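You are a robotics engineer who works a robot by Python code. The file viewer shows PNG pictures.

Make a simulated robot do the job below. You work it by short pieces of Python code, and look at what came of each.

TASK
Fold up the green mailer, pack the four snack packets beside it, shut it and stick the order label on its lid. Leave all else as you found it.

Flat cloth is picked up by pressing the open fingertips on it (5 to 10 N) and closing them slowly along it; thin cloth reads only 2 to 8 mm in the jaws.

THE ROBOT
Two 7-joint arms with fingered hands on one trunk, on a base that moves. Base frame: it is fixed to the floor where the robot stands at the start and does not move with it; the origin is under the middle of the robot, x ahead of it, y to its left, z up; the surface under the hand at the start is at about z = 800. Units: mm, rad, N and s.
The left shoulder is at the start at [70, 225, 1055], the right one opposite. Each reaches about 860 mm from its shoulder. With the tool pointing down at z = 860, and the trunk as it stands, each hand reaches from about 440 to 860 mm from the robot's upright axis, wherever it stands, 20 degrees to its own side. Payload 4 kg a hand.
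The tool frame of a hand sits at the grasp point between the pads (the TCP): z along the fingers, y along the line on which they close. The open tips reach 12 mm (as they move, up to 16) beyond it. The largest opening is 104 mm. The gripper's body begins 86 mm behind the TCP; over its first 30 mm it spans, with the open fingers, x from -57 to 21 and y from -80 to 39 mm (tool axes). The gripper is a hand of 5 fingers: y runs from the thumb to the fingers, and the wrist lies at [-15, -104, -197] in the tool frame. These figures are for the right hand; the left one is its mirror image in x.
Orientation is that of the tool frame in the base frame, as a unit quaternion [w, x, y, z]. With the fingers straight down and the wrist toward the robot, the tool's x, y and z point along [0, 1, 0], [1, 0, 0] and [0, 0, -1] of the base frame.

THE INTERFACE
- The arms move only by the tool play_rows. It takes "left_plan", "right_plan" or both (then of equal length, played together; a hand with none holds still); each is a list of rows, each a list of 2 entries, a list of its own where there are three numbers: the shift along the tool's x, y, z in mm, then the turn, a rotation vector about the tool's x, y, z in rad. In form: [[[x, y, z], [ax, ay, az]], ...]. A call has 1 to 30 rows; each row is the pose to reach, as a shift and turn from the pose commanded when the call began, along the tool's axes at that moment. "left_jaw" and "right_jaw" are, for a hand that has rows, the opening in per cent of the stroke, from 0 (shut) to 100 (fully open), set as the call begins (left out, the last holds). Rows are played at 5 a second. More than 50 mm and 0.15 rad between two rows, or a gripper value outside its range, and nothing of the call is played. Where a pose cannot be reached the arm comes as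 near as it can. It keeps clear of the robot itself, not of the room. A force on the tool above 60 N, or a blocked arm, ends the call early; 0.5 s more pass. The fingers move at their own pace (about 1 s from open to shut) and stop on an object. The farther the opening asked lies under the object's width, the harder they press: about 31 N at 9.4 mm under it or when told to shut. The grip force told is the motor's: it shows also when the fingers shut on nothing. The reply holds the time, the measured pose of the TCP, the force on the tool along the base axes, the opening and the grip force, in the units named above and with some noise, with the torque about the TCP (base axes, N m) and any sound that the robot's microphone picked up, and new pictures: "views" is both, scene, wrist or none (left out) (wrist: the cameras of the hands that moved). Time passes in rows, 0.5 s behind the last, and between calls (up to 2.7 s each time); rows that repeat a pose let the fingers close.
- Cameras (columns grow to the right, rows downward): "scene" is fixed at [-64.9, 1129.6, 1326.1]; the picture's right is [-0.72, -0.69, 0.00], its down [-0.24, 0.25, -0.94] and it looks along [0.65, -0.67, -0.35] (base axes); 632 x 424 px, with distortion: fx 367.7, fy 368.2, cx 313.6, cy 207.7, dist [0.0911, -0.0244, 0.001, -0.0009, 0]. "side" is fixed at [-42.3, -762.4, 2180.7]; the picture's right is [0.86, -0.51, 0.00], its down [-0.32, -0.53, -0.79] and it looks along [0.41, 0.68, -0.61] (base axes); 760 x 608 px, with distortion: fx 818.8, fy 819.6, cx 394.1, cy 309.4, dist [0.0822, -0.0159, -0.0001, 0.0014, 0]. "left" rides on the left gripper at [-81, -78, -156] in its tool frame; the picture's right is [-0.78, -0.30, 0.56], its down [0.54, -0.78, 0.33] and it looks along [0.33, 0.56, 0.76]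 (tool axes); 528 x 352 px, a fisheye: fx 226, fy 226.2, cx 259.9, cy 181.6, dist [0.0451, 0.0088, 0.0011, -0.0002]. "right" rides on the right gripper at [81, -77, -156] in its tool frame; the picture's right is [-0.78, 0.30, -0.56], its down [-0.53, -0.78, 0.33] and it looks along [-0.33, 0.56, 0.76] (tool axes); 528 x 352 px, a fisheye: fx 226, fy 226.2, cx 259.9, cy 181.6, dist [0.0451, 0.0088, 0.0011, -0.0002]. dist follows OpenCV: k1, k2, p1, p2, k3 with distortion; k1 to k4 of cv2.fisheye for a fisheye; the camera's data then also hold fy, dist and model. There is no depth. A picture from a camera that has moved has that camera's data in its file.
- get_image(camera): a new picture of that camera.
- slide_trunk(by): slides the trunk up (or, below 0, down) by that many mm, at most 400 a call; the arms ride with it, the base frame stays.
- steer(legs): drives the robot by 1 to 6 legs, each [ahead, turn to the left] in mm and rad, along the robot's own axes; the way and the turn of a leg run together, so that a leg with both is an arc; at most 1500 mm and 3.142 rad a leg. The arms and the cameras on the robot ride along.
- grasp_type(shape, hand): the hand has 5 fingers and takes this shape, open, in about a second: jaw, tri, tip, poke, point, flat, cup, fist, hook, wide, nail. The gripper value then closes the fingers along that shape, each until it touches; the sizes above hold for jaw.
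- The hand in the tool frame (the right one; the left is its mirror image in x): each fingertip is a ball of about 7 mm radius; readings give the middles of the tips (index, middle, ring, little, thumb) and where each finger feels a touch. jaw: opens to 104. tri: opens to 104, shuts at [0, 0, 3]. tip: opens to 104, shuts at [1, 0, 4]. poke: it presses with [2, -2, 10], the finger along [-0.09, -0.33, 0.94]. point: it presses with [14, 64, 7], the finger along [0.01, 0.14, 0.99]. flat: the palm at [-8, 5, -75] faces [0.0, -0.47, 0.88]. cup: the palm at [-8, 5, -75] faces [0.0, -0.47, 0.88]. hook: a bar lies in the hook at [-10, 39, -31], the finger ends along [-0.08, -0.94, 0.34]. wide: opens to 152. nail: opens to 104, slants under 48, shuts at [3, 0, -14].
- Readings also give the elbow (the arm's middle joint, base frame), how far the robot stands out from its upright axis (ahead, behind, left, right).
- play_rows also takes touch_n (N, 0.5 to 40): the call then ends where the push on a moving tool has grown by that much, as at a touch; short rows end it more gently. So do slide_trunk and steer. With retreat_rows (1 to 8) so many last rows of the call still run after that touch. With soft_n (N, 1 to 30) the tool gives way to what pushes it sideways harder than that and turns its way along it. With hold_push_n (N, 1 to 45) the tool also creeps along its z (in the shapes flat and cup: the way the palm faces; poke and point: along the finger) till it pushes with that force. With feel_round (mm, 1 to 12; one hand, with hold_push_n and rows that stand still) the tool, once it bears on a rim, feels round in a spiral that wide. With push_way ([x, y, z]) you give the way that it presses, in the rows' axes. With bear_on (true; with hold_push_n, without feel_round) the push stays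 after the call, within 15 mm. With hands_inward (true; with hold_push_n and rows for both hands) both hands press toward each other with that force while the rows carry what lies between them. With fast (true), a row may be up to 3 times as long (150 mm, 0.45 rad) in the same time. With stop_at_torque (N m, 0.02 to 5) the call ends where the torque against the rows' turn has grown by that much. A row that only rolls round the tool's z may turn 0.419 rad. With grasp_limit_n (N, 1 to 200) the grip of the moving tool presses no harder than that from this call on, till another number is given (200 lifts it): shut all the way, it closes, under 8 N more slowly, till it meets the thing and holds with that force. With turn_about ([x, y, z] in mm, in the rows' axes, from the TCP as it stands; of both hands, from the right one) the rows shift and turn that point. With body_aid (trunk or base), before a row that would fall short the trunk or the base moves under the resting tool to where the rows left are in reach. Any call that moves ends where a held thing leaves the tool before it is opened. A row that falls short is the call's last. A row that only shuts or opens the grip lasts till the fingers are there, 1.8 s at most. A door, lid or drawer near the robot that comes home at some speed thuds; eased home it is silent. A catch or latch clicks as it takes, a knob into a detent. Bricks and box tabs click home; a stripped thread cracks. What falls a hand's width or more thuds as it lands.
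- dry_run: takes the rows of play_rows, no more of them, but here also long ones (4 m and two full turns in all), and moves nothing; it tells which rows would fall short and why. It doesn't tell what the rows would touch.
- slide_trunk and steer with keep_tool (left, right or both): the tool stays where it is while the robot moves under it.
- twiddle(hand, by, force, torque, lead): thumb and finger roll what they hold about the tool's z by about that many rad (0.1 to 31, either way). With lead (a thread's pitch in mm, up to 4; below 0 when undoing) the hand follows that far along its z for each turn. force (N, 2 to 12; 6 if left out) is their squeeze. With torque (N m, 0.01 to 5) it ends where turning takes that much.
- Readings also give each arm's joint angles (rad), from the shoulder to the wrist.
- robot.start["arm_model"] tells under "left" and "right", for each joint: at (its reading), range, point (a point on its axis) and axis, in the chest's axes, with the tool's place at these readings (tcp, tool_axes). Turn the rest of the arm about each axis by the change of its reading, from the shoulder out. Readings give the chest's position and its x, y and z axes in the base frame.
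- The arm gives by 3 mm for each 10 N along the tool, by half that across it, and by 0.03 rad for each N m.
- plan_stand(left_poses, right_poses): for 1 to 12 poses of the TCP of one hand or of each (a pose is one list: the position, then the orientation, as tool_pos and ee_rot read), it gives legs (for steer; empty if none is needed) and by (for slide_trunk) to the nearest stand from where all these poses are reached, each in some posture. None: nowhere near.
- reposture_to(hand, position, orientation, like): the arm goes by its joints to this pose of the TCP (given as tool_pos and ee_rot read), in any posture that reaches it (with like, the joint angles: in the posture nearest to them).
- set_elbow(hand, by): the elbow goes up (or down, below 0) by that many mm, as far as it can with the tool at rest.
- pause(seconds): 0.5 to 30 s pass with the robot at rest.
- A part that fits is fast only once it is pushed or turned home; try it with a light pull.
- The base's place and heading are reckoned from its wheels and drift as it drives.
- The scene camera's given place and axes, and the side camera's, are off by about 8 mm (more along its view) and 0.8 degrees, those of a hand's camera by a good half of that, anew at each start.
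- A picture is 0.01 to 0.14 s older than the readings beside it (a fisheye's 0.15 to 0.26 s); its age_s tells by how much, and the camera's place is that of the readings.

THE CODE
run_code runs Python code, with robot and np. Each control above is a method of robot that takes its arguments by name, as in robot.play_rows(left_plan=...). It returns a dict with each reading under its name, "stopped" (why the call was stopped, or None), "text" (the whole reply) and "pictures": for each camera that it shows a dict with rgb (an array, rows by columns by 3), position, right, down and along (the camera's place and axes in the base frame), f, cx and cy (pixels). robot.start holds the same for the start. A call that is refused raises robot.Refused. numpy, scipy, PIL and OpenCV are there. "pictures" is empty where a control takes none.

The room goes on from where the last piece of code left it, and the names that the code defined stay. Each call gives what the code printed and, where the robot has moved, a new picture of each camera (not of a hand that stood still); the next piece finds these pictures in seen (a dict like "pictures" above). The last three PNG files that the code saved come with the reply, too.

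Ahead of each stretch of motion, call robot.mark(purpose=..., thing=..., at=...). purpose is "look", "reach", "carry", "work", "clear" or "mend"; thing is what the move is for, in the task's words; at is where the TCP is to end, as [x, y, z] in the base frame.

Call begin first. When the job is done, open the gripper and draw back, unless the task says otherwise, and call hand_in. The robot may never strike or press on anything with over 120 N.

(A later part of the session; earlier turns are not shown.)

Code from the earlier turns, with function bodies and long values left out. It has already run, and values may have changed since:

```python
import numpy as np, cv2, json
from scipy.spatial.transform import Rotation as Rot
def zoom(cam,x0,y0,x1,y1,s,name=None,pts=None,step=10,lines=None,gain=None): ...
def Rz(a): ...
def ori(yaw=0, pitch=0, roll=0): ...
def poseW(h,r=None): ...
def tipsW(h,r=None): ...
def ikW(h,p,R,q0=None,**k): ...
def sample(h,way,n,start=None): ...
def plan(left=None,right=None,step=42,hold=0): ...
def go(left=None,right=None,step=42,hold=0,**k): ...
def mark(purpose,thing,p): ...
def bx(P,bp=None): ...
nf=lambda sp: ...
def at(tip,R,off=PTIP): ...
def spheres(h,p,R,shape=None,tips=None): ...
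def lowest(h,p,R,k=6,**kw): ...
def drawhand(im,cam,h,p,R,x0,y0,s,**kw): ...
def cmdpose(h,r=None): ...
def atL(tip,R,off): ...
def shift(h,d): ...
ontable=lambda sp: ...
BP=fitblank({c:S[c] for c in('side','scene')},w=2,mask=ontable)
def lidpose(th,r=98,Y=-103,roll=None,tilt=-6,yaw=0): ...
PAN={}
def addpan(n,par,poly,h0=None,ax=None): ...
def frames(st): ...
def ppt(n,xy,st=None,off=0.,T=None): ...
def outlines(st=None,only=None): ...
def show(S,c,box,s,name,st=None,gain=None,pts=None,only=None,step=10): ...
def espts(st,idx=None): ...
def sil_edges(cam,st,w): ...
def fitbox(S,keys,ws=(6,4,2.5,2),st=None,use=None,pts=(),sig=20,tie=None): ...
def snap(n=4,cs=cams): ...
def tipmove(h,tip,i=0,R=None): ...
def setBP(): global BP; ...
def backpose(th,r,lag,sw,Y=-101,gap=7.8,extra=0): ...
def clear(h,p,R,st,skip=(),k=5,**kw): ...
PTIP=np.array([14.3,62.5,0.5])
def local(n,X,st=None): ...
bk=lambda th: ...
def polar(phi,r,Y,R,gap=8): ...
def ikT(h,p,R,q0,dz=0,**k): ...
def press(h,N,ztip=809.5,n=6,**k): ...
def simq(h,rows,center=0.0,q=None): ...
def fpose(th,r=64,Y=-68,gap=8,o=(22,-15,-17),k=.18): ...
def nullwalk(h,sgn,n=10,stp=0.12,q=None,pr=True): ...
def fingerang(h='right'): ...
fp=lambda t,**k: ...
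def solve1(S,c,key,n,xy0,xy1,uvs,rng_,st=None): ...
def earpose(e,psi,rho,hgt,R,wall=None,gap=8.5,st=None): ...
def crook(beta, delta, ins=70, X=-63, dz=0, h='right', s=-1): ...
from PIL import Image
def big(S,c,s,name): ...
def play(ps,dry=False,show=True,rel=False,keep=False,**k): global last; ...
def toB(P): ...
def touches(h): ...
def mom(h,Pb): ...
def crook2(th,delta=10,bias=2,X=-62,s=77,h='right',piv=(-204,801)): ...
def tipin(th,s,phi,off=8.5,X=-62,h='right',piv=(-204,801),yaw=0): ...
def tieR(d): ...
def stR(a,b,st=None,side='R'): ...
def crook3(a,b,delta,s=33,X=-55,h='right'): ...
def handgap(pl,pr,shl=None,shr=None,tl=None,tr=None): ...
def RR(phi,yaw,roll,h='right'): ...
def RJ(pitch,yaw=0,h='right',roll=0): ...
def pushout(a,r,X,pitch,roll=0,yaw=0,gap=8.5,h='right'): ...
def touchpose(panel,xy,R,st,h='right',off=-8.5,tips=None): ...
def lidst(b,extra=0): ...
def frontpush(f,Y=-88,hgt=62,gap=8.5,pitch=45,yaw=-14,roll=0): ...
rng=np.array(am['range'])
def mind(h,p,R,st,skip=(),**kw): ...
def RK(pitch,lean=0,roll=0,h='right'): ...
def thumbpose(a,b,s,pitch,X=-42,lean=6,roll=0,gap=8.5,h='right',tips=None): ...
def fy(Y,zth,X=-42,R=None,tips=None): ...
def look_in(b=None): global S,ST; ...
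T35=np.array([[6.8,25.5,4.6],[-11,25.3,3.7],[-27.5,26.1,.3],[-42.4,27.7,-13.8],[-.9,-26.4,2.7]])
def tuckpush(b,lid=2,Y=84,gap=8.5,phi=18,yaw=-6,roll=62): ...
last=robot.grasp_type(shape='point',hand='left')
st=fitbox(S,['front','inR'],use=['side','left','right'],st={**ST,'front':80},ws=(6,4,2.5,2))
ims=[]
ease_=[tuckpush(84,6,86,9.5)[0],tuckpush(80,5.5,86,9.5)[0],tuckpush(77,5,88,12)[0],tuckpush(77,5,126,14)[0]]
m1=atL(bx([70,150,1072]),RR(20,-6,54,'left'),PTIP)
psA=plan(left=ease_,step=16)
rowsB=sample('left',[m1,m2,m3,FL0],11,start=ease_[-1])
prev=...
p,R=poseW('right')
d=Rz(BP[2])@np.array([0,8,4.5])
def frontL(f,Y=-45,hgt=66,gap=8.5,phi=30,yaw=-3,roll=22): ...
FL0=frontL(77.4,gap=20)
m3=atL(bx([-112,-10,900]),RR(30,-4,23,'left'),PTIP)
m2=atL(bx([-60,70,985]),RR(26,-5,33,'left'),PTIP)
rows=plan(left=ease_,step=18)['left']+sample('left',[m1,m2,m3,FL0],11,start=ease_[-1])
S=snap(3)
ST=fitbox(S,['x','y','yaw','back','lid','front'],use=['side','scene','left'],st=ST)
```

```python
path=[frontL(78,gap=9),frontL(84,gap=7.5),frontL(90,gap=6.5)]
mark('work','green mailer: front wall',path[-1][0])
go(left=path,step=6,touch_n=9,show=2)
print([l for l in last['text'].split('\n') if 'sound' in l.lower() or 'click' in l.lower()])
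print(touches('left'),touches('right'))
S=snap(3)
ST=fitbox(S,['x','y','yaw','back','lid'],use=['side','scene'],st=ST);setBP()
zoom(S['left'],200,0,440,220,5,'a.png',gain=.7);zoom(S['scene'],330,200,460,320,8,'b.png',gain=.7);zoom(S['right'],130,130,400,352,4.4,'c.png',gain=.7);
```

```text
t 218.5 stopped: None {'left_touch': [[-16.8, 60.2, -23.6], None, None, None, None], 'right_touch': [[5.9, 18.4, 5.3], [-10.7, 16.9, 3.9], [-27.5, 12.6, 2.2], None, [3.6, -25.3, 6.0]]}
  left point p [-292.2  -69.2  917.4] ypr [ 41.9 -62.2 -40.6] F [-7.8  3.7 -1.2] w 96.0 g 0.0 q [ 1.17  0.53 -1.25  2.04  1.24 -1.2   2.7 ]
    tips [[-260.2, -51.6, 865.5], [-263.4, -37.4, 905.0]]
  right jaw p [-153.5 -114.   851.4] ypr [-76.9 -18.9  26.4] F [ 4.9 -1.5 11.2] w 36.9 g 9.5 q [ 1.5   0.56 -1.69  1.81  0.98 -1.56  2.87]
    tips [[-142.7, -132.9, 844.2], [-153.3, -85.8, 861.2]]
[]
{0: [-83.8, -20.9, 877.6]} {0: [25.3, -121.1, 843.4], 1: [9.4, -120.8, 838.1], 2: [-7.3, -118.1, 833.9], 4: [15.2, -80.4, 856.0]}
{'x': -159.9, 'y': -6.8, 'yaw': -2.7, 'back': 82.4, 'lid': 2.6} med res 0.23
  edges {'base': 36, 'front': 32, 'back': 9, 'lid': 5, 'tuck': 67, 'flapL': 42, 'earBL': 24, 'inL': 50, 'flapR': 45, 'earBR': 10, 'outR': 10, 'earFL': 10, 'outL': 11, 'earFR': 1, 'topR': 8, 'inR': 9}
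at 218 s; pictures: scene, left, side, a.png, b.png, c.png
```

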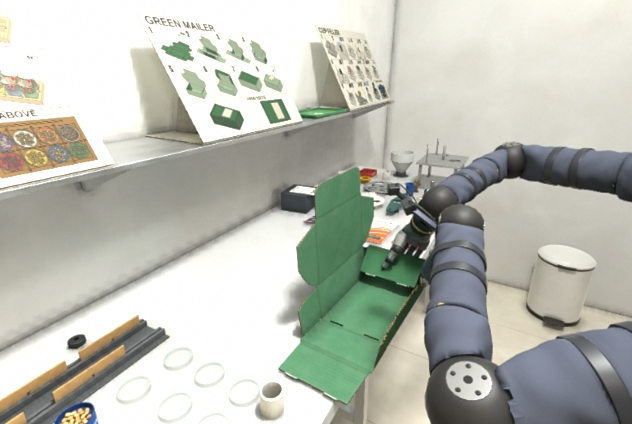

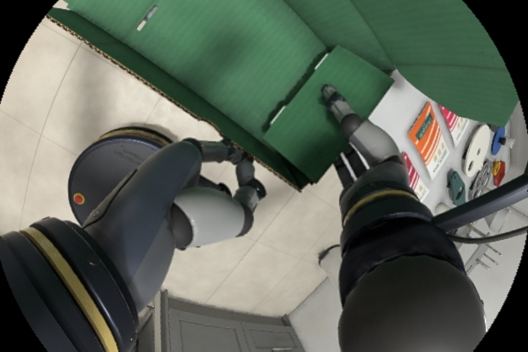

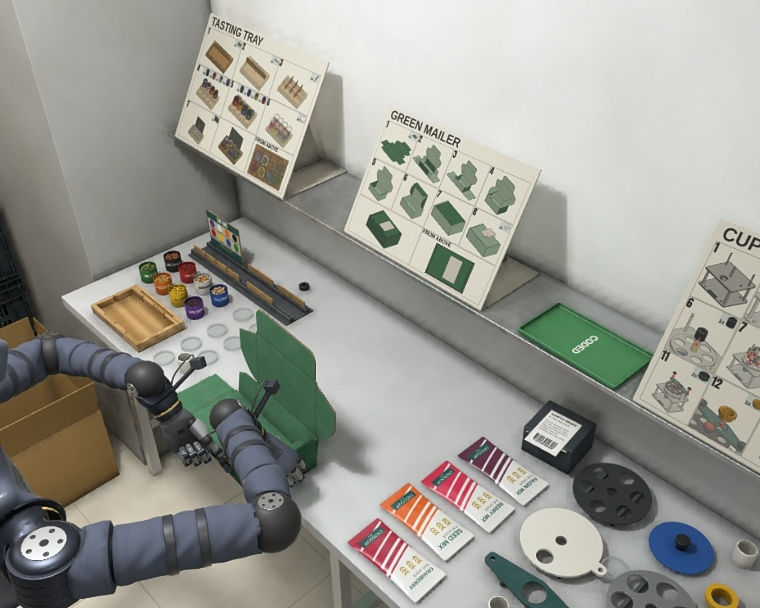

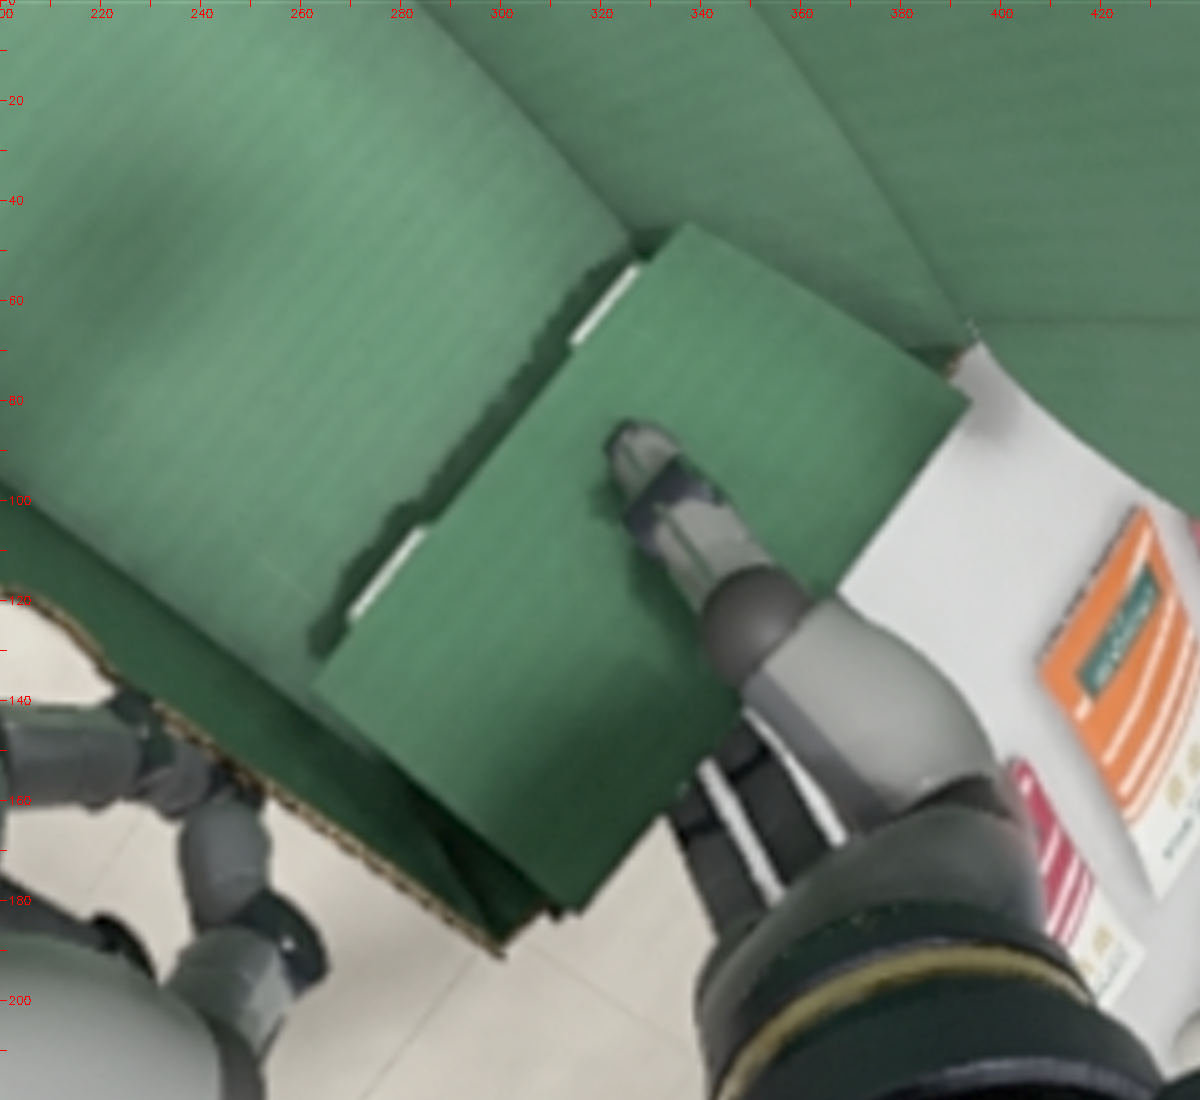

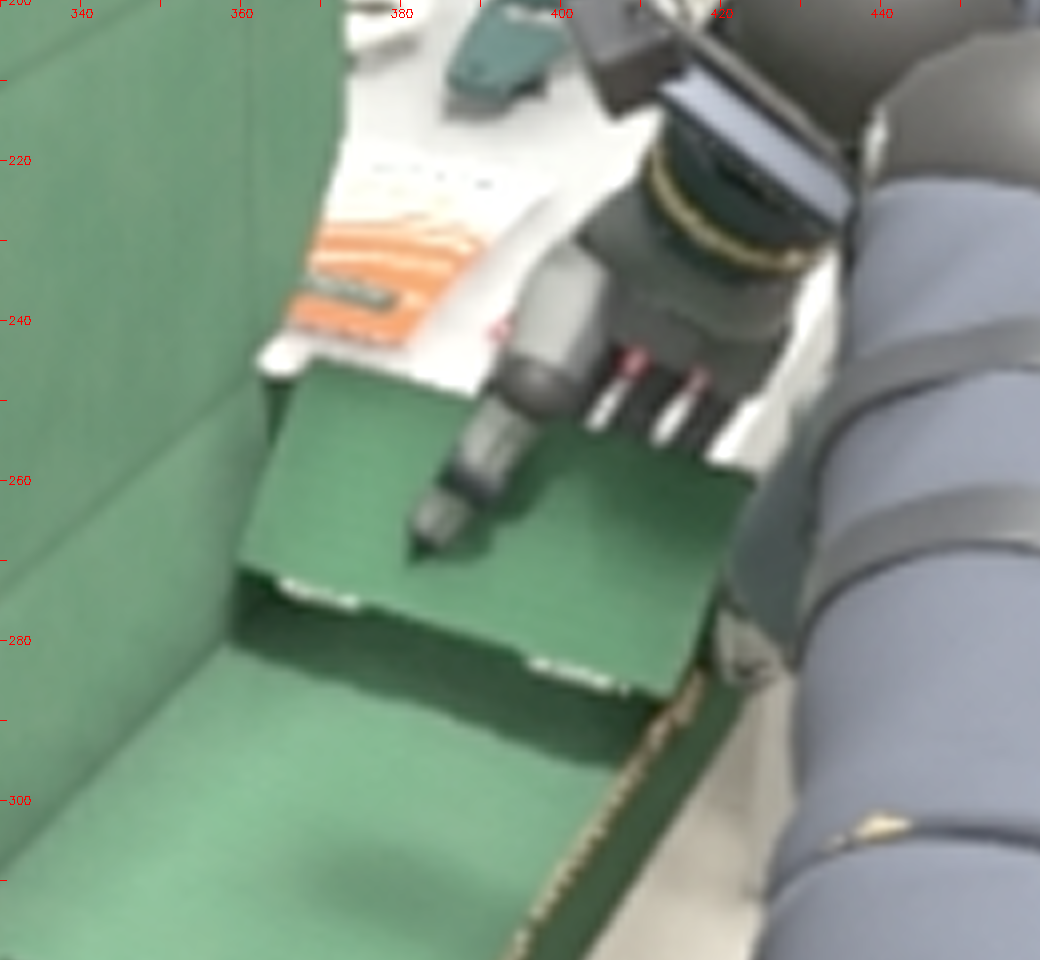

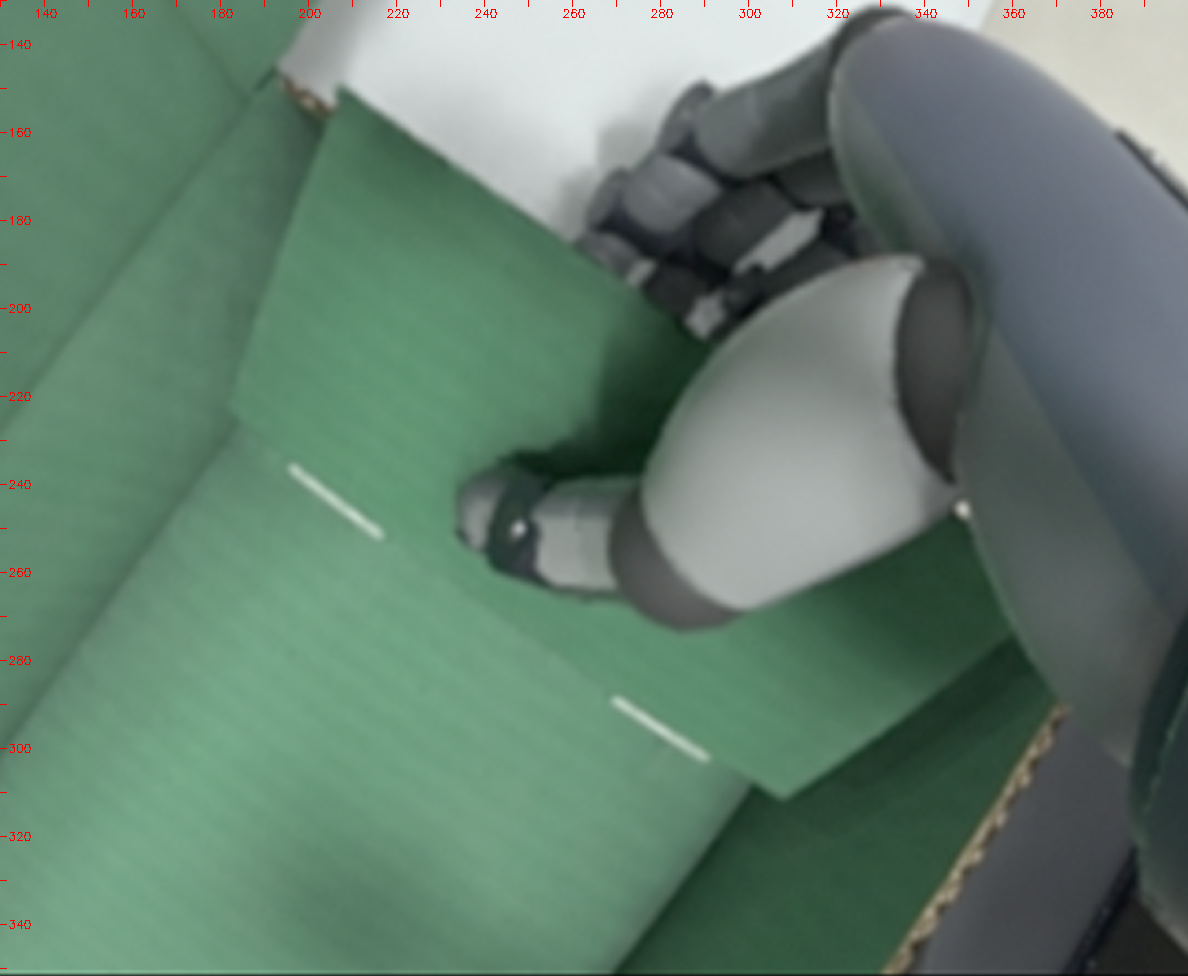

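```python
ST['front']=78
Rk=RK(68,23,3)
T40=T35+np.array([[0,2.6,0]]*4+[[0,-2.6,0]])
pr,Rr=fy(-129.3,863.5,10,Rk,T40)
print(pr.round(1),poseW('right')[0].round(1),cmdpose('right')[0].round(1))
L=[frontL(78,Y=-50,gap=12),frontL(78,Y=-75,gap=13),frontL(78,Y=-98,gap=12)]
print(handgap(frontL(90,Y=-98),(pr,Rr)),clear('left',*frontL(90,Y=-98),{**ST,'front':90},k=4),[(q.round(2),round(e,1)) for q,e,_ in simq('left',L)])
```

```text
[-149.5 -112.8  856.8] [-153.5 -114.   851.4] [-154.1 -113.   847.2]
wrist/wrist 18 f0/front 2 tip0/front 2 tip0/inR 8 f0/inR 13 [(array([ 1.16,  0.55, -1.25,  2.04,  1.28, -1.19,  2.59]), np.float64(0.0)), (array([ 1.17,  0.48, -1.27,  2.02,  1.25, -1.19,  2.64]), np.float64(0.0)), (array([ 1.18,  0.41, -1.28,  1.98,  1.22, -1.2 ,  2.67]), np.float64(0.0))]
at 218 s; pictures: none, as the robot has not moved
```

```python
FK=dict(hgt=68,phi=27,yaw=-7,roll=24)
pr,Rr=fy(-129,863,6.5,RK(68,23,3),T40)
L=[frontL(78,Y=-55,gap=13,**FK),frontL(78,Y=-90,gap=13,**FK)]
print(handgap(frontL(90,Y=-90,**FK),(pr,Rr)),[(q.round(2),round(e,1)) for q,e,_ in simq('left',L)])
mark('mend','green mailer: front wall',L[-1][0])
ps=plan(left=L,step=12);n=len(ps['left']);p,R=cmdpose('right')
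ps['right']=[(p+(pr-p)*min(1,(i+1)/3),Rr if i>0 else R) for i in range(n)]
play(ps,right_jaw=40,grasp_limit_n=200,show=2)
print(touches('left'),touches('right'))
path=[frontL(80,Y=-90,gap=8,**FK),frontL(85,Y=-90,gap=7.5,**FK),frontL(90,Y=-90,gap=7,**FK)]
mark('mend','green mailer: front wall',path[-1][0])
go(left=path,step=6,hold=2,show=2)
print(touches('left'),touches('right'))
S=snap(3)
ST=fitbox(S,['x','y','yaw','back','lid'],use=['side','scene'],st=ST);setBP()
show(S,'left',(180,0,440,230),4.6,'a.png',gain=.7,st={**ST,'front':90},only=['front','inR','outR']);zoom(S['scene'],330,200,460,320,8,'b.png',gain=.7);zoom(S['right'],130,130,400,352,4.4,'c.png',gain=.7);
```

```text
th/wrist 32 [(array([ 1.12,  0.57, -1.26,  2.11,  1.15, -1.13,  2.67]), np.float64(0.0)), (array([ 1.13,  0.46, -1.28,  2.07,  1.1 , -1.15,  2.74]), np.float64(0.0))]
t 221.4 stopped: None {'right_touch': [[7.8, 19.7, 4.7], [-10.9, 18.4, 5.5], [-26.4, 16.0, 2.1], None, [3.4, -26.1, 5.1]]}
  left point p [-306.8 -103.7  913.9] ypr [ 29.2 -59.9 -52.2] F [-0.4  0.2 -0.5] w 96.0 g 0.1 q [ 1.13  0.47 -1.28  2.07  1.09 -1.14  2.73]
    tips [[-267.0, -91.4, 865.8], [-275.5, -74.0, 902.4]]
  right jaw p [-153.5 -112.   853.9] ypr [-80.6 -19.1  24.7] F [-0.8  1.   0.3] w 42.1 g 0.1 q [ 1.5   0.54 -1.67  1.79  1.02 -1.61  2.91]
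    tips [[-142.5, -135.2, 844.1], [-152.8, -81.4, 863.4]]
{} {0: [24.1, -120.7, 846.5], 1: [7.0, -120.3, 838.9], 2: [-8.9, -120.3, 836.4], 4: [11.1, -78.5, 859.4]}
t 223.3 stopped: None {'left_mean force': [-0.97, -0.03, -0.11], 'left_touch': [[-18.5, 68.5, -3.6], None, None, None, None], 'right_mean force': [0.87, -0.58, 1.31], 'right_touch': [[6.3, 20.1, 6.4], None, None, None, [2.9, -27.0, 5.9]]}
  left point p [-289.1 -105.1  917.4] ypr [ 30.9 -60.6 -51. ] F [-0.8  0.6  0.7] w 0.1 g 0.1 q [ 1.15  0.45 -1.27  2.01  1.14 -1.14  2.69]
    tips [[-249.7, -91.2, 867.0], [-258.3, -75.0, 905.5]]
  right jaw p [-153.4 -112.1  854.2] ypr [-80.7 -19.1  24.8] F [1.3 0.2 0.2] w 42.1 g 0.1 q [ 1.5   0.54 -1.67  1.79  1.02 -1.61  2.91]
    tips [[-143.3, -134.3, 844.3], [-151.0, -81.5, 864.9]]
{0: [-79.4, -85.0, 865.9]} {0: [23.5, -120.7, 844.6], 4: [10.9, -77.6, 859.1]}
{'x': -155.7, 'y': -6.3, 'yaw': -4.3, 'back': 80.5, 'lid': 4.4} med res 0.25
  edges {'base': 34, 'back': 9, 'lid': 6, 'tuck': 58, 'flapL': 42, 'earBL': 22, 'outL': 11, 'inL': 49, 'flapR': 45, 'earBR': 10, 'outR': 12, 'front': 32, 'earFL': 9, 'earFR': 3, 'topR': 6, 'inR': 7}
at 223 s; pictures: scene, right, left, side, a.png, b.png, c.png
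```

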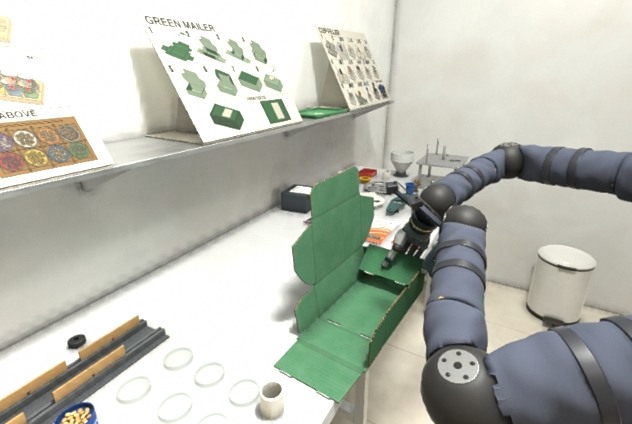

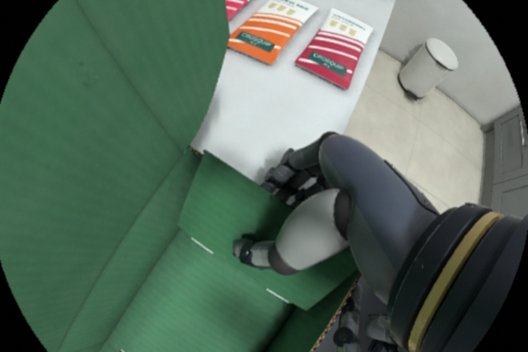

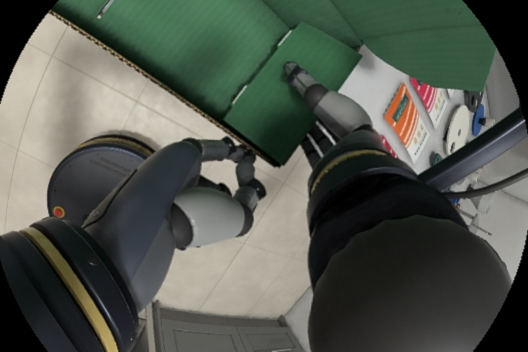

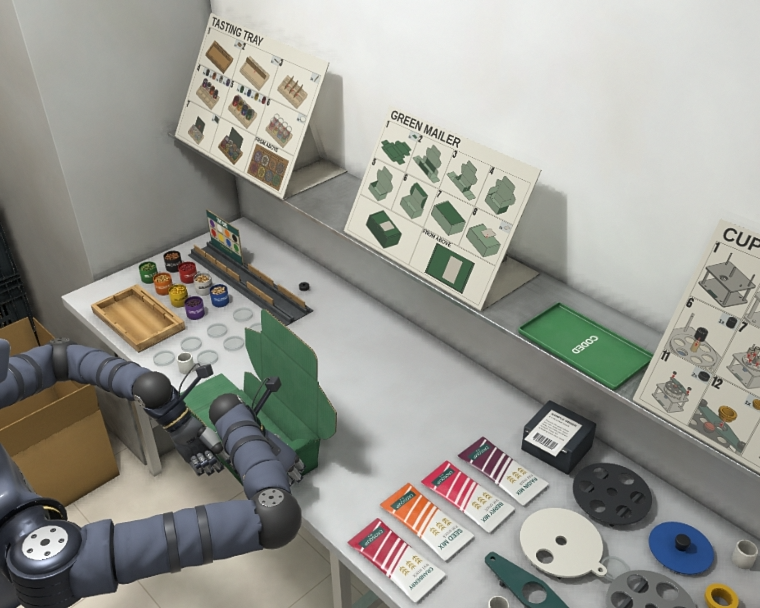

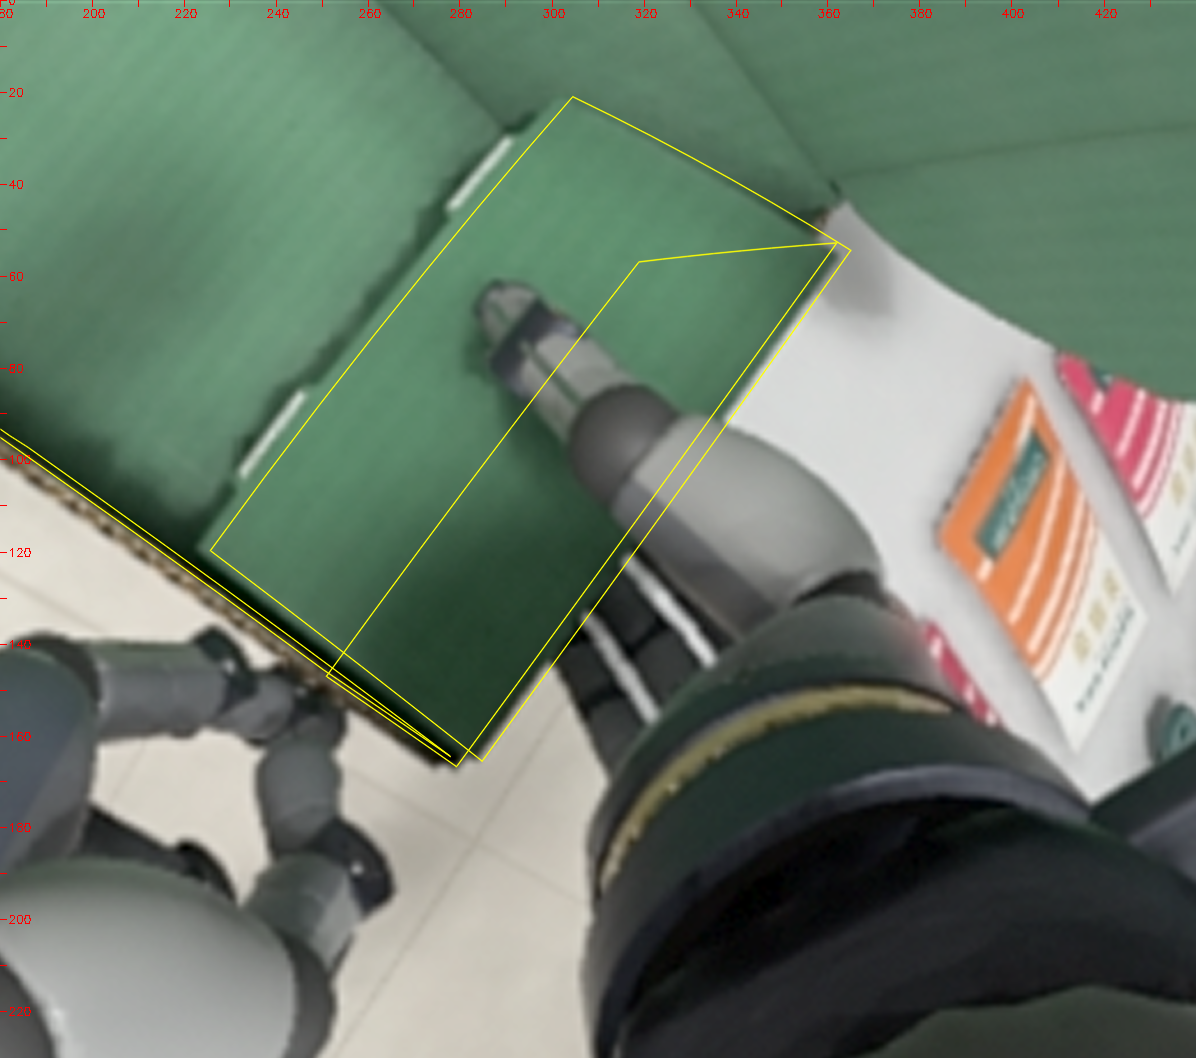

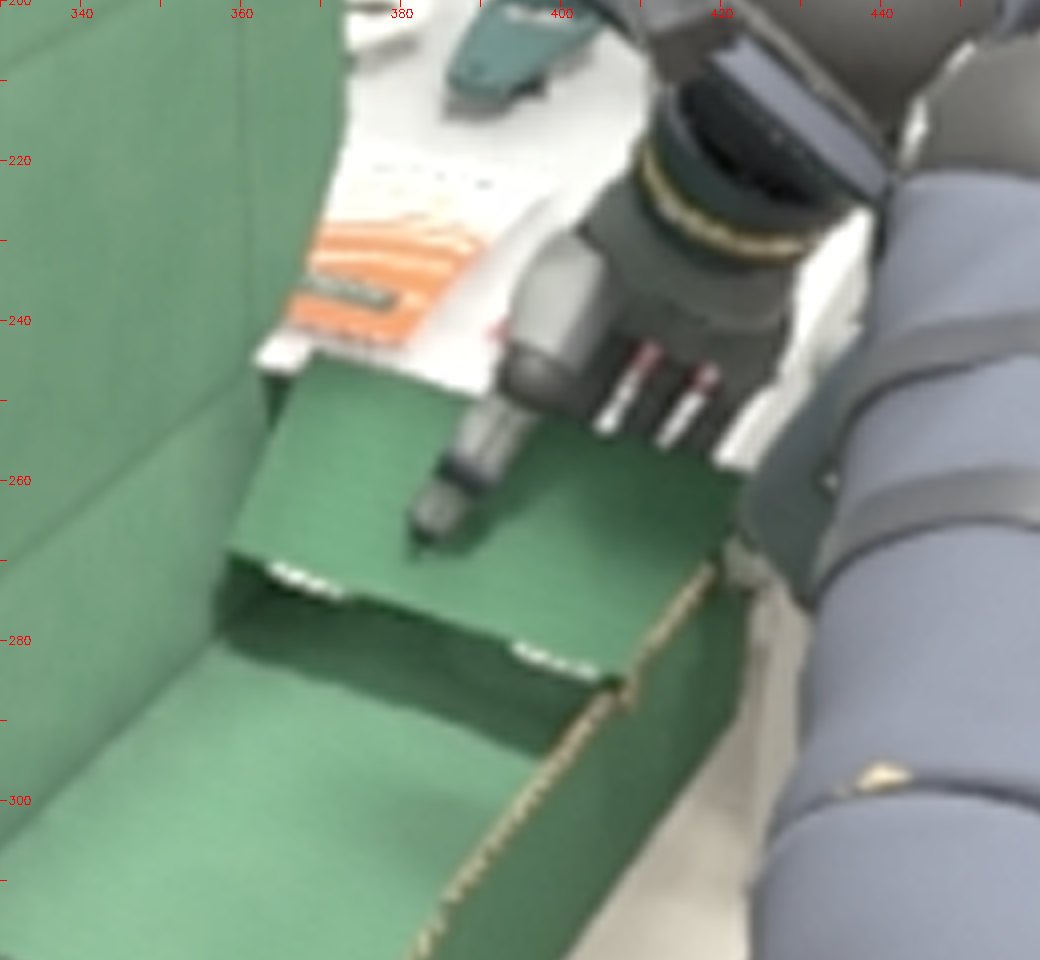

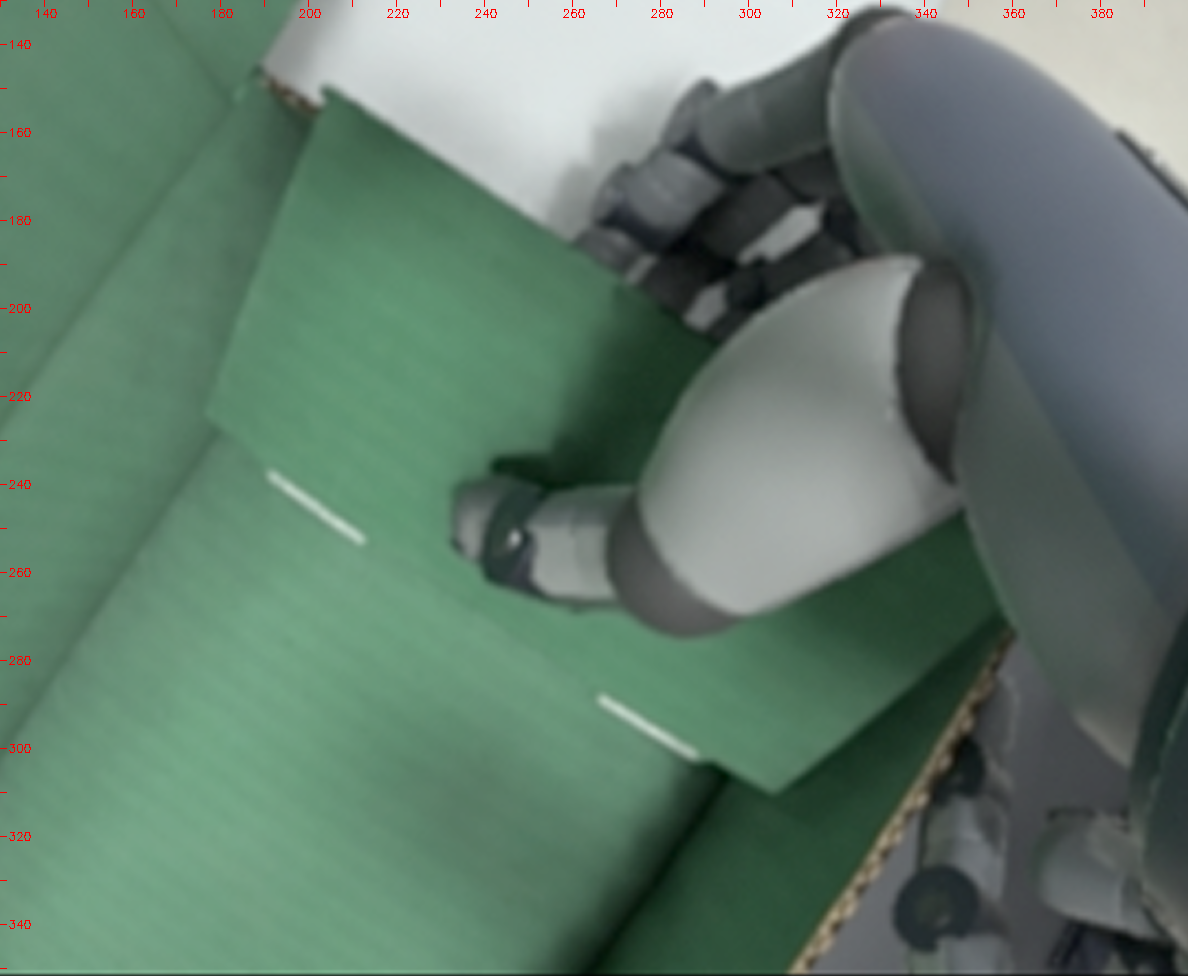

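```python
def sounds(): print('SOUND:',[l for l in last['text'].split('\n') if 'sound' in l.lower() or 'click' in l.lower() or 'hear' in l.lower()])
p,R=poseW('right');d=Rz(BP[2])@np.array([0,-12,-7.])
mark('work','green mailer: right inner wall',p+d)
rows=[(p+d*f,R) for f in(.55,.9,1,1,1,1)]
play({'right':rows},rel=True,right_jaw=0,grasp_limit_n=22,show=2);sounds()
print(last['right_fingertips'])
S=snap(3)
ST=fitbox(S,['x','y','yaw','back','lid'],use=['side','scene'],st={**ST,'front':88});setBP()
print(touches('right'),touches('left'))
zoom(S['left'],180,0,440,230,4.6,'a.png',gain=.7);zoom(S['scene'],330,200,460,320,8,'b.png',gain=.7);zoom(S['right'],130,130,400,352,4.4,'c.png',gain=.7);
```

```text
t 225.0 stopped: None {'left_mean force': [-0.24, -0.13, -0.15], 'left_touch': [[-19.2, 69.1, -2.8], None, None, None, None], 'right_mean force': [-0.09, 2.0, 5.15], 'right_touch': [[6.1, 15.0, 5.1], [-7.4, 15.6, 9.5], [-26.9, 10.9, 1.8], None, [2.0, -25.7, 4.6]]}
  left point p [-289.4 -104.7  917.5] ypr [ 30.6 -60.6 -51.1] F [-0.3  0.5 -0.3] w 0.1 g 0.1 q [ 1.15  0.45 -1.26  2.01  1.14 -1.15  2.69]
    tips [[-250.0, -91.0, 867.1], [-258.6, -74.7, 905.6]]
  right jaw p [-155.9 -122.2  850.3] ypr [-80.5 -18.9  25. ] F [0.6 0.7 6.4] w 30.8 g 21.6 q [ 1.52  0.57 -1.7   1.81  1.02 -1.58  2.91]
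    tips [[-145.9, -139.3, 843.5], [-156.3, -93.6, 858.5]]
SOUND: []
[[6.2, 19.7, 3.4], [-10.5, 18.6, 4.7], [-28.8, 16.6, 0.5], [-43.3, 16.9, -12.3], [3.3, -29.4, 3.1]]
{'x': -156.1, 'y': -13.0, 'yaw': -5.0, 'back': 80.8, 'lid': 4.6} med res 0.23
  edges {'base': 33, 'front': 35, 'back': 9, 'lid': 6, 'tuck': 60, 'flapL': 41, 'earBL': 24, 'inL': 54, 'flapR': 44, 'earBR': 10, 'outR': 13, 'earFL': 8, 'outL': 10, 'earFR': 5, 'topR': 6, 'inR': 7}
{0: [20.6, -119.9, 843.5], 1: [9.9, -120.0, 834.1], 2: [-11.6, -120.6, 834.5], 4: [7.1, -83.2, 855.5]} {0: [-79.6, -82.8, 865.5]}
at 225 s; pictures: scene, right, side, a.png, b.png, c.png
```

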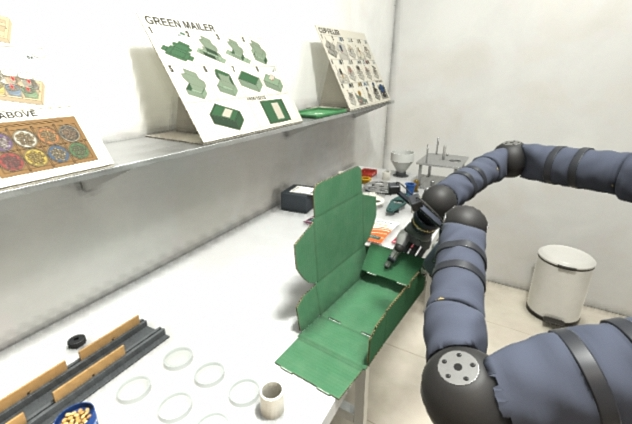

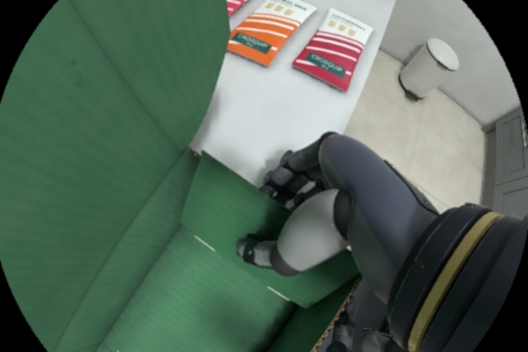

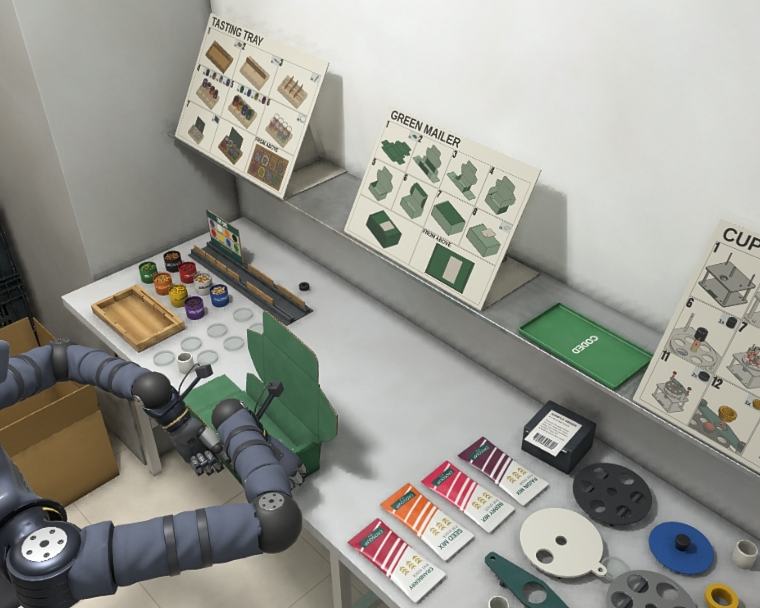

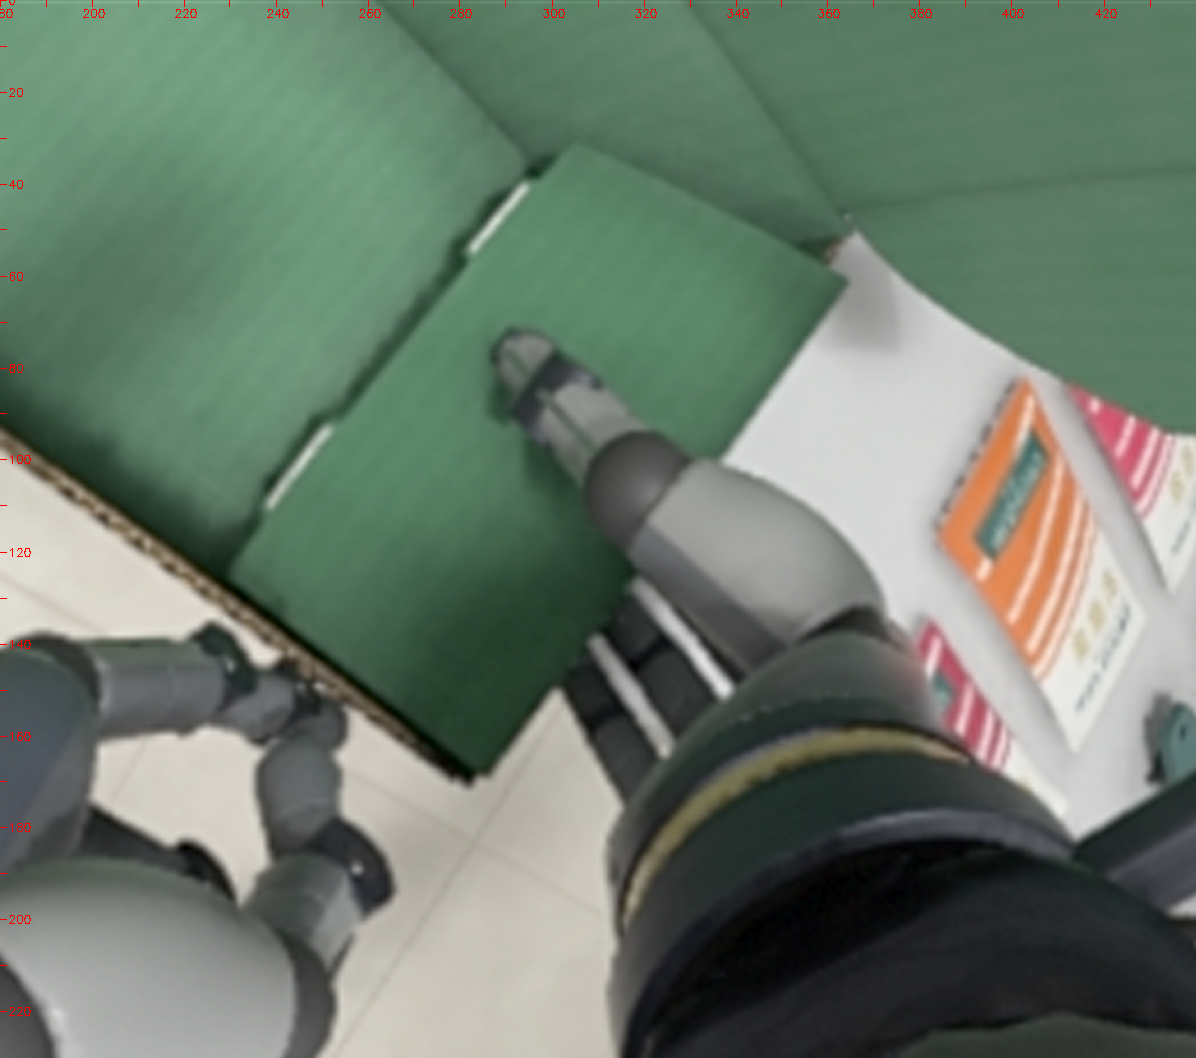

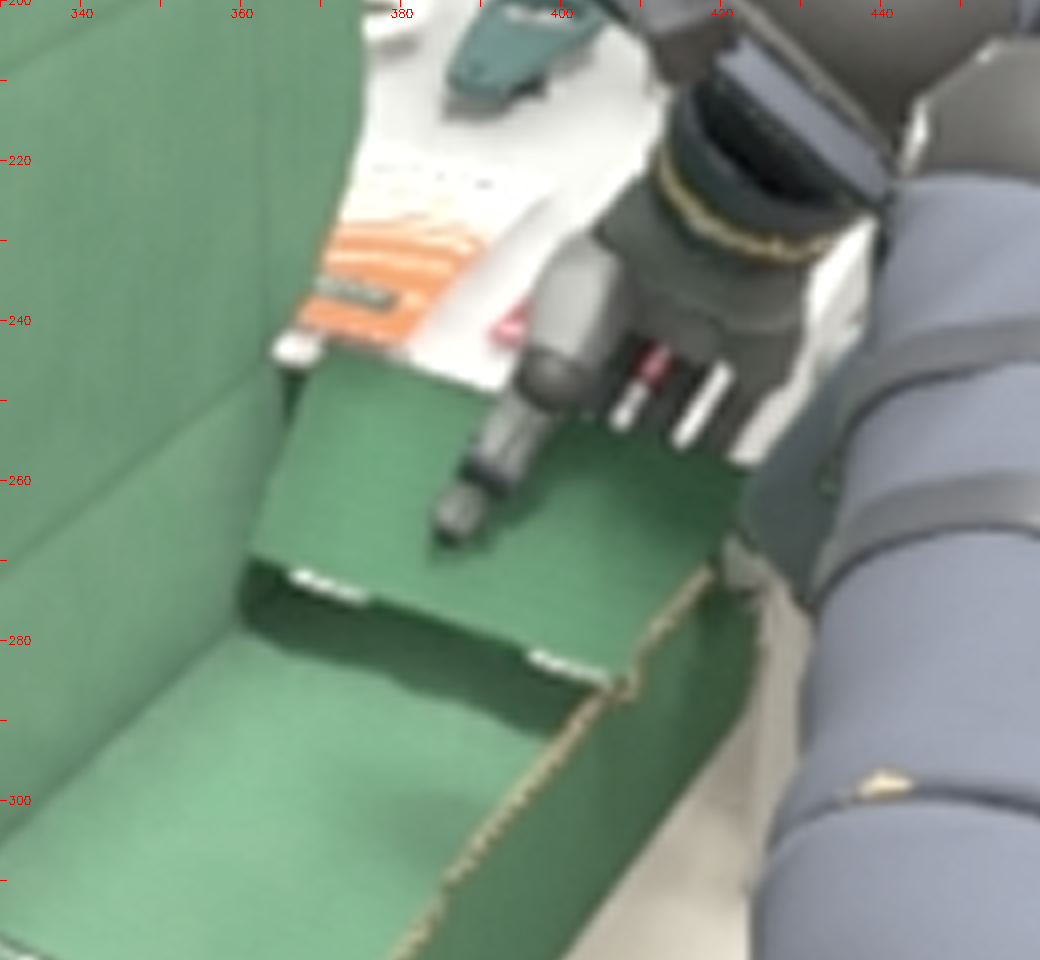

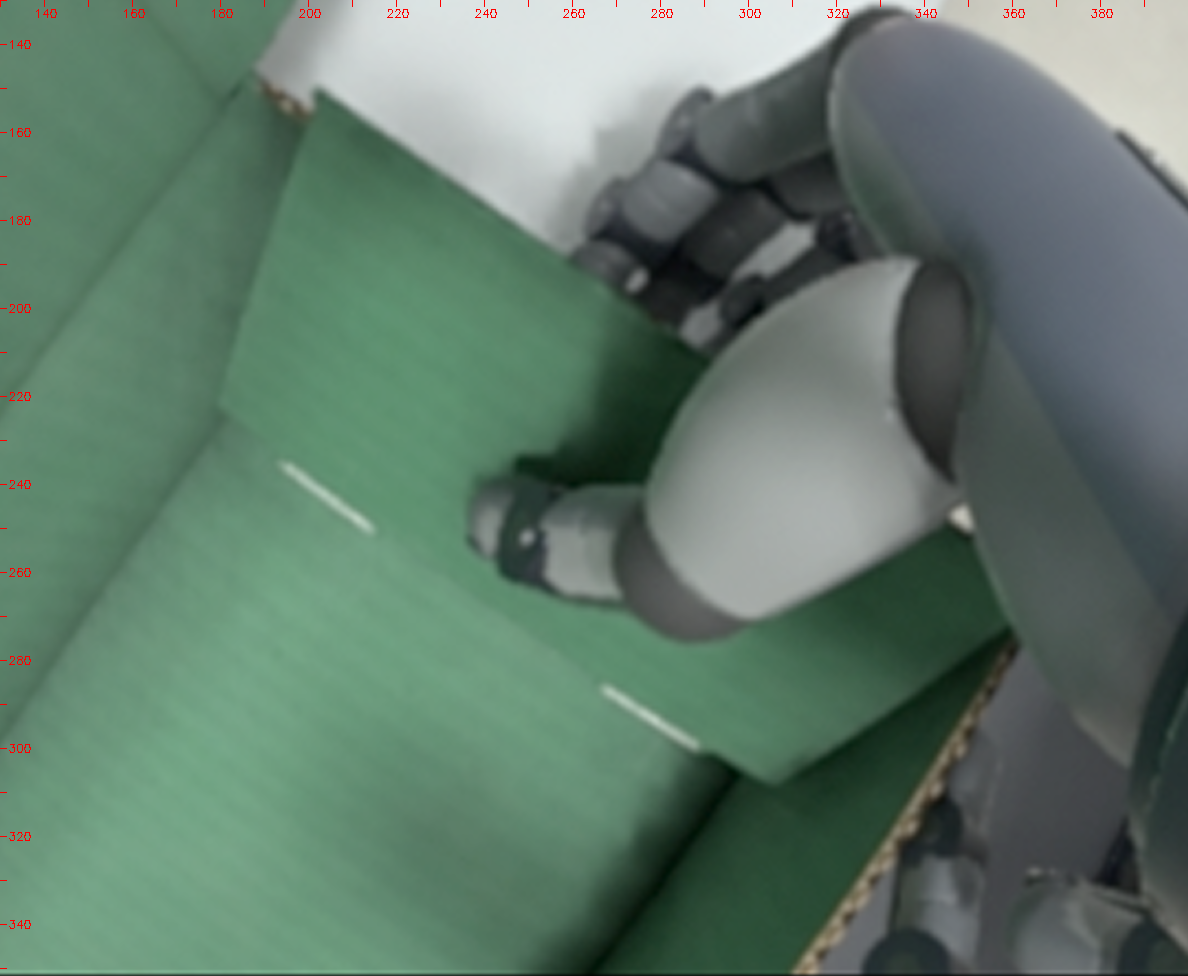

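```python
TC=np.array([[6,7,4],[-11,7,4],[-27,8,0],[-42,10,-12],[0,-8,3.]])
ST0=dict(ST)
STn={**ST,'x':-169,'y':-22,'yaw':4.0}
ST=STn;setBP()
def Vst(st,side,a,th): return {**st,'out'+side:a,'top'+side:0.15*th,'in'+side:.85*th}
def holdR(X,Y,yaw,pitch,roll=0,z=809.5):
    R=Rz(BP[2])@ori(yaw,pitch,roll);low=(TC@R.T)[:,2].min();return bx([X,Y,z-low]),R
q0=np.array([.9,.6,-.8,1.5,1.6,-1.1,.5]);res=[]
for X in(0,12):
 for Y in(-50,-35):
  for yaw in(20,40,60,80):
   for pitch in(-14,-6,4):
    p,R=holdR(X,Y,yaw,pitch);q,e,_,_=ikW('right',p,R,q0);m=np.min(np.minimum(q-rng[:,0],rng[:,1]-q))-e/50
    cs=[mind('right',p,R,s,skip=[('tip%d'%i,'base') for i in range(4)]+[('thtip','base'),('f0','base'),('f1','base'),('f2','base')],tips=TC) for s in(
        Vst({**STn,'back':90,'lid':6,'front':90,'earFR':80,'earBR':80},'R',56,80),Vst({**STn,'back':50,'front':66,'earFR':78,'earBR':78},'R',54,60),Vst(Vst({**STn,'back':45,'front':55},'R',54,70),'L',122,62),Vst(Vst({**STn,'back':45,'front':55},'R',54,70),'L',122,25))]
    res.append((round(min(c[0] for c in cs)),X,Y,yaw,pitch,round(m,2),q.round(1).tolist(),[c[1]+' %.0f'%c[0] for c in cs]))
for r in sorted(res,reverse=True)[:12]: print(r)
ST=ST0;setBP()
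```

```text
(6, 0, -35, 20, -6, np.float64(0.76), [1.2, 0.5, -1.3, 1.7, 0.9, -1.2, 0.8], ['wrist/inR 14', 'th/base 23', 'f0/inL 6', 'palm/inL 18'])
(4, 0, -50, 20, -14, np.float64(0.71), [1.3, 0.5, -1.4, 1.6, 1.1, -1.3, 0.7], ['palm/lid 4', 'f3/base 25', 'f0/inL 16', 'wrist/inR 18'])
(3, 12, -35, 20, -6, np.float64(0.77), [1.2, 0.5, -1.3, 1.7, 0.9, -1.2, 0.7], ['palm/lid 3', 'th/base 23', 'f0/inL 6', 'palm/inL 18'])
(2, 12, -35, 20, 4, np.float64(0.73), [1.0, 0.6, -1.2, 1.8, 0.7, -1.2, 0.8], ['wrist/inR 2', 'th/base 20', 'f0/inL 8', 'wrist/inR 14'])
(2, 0, -35, 20, 4, np.float64(0.68), [1.0, 0.6, -1.2, 1.8, 0.7, -1.2, 0.8], ['wrist/inR 2', 'th/base 20', 'f0/inL 8', 'wrist/inR 14'])
(2, 0, -35, 20, -14, np.float64(0.71), [1.3, 0.5, -1.4, 1.6, 1.1, -1.3, 0.7], ['palm/lid 4', 'f3/base 25', 'f0/inL 2', 'palm/inL 16'])
(1, 12, -50, 20, -6, np.float64(0.78), [1.2, 0.6, -1.3, 1.7, 0.9, -1.2, 0.7], ['wrist/inR 1', 'wrist/inR 20', 'wrist/inR 10', 'wrist/inR 10'])
(1, 0, -50, 40, -14, np.float64(0.76), [1.2, 0.5, -1.3, 1.5, 1.2, -1.2, 0.2], ['palm/lid 1', 'wrist/inR 24', 'f0/inL 5', 'wrist/inR 15'])
(1, 0, -50, 20, -6, np.float64(0.77), [1.2, 0.6, -1.3, 1.7, 0.9, -1.2, 0.7], ['wrist/inR 1', 'wrist/inR 20', 'wrist/inR 10', 'wrist/inR 10'])
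(-2, 12, -35, 40, -6, np.float64(0.85), [1.1, 0.5, -1.2, 1.6, 1.1, -1.2, 0.2], ['palm/lid -2', 'th/base 23', 'f0/inL -2', 'palm/inL 9'])
(-2, 0, -35, 40, -6, np.float64(0.85), [1.1, 0.6, -1.2, 1.6, 1.1, -1.2, 0.3], ['wrist/inR 6', 'th/base 23', 'f0/inL -2', 'palm/inL 9'])
(-2, 0, -50, 60, -14, np.float64(0.75), [1.2, 0.5, -1.3, 1.5, 1.3, -1.3, -0.2], ['palm/lid 5', 'wrist/inR 23', 'f0/inL -2', 'palm/inL 10'])
at 225 s; pictures: none, as the robot has not moved
```

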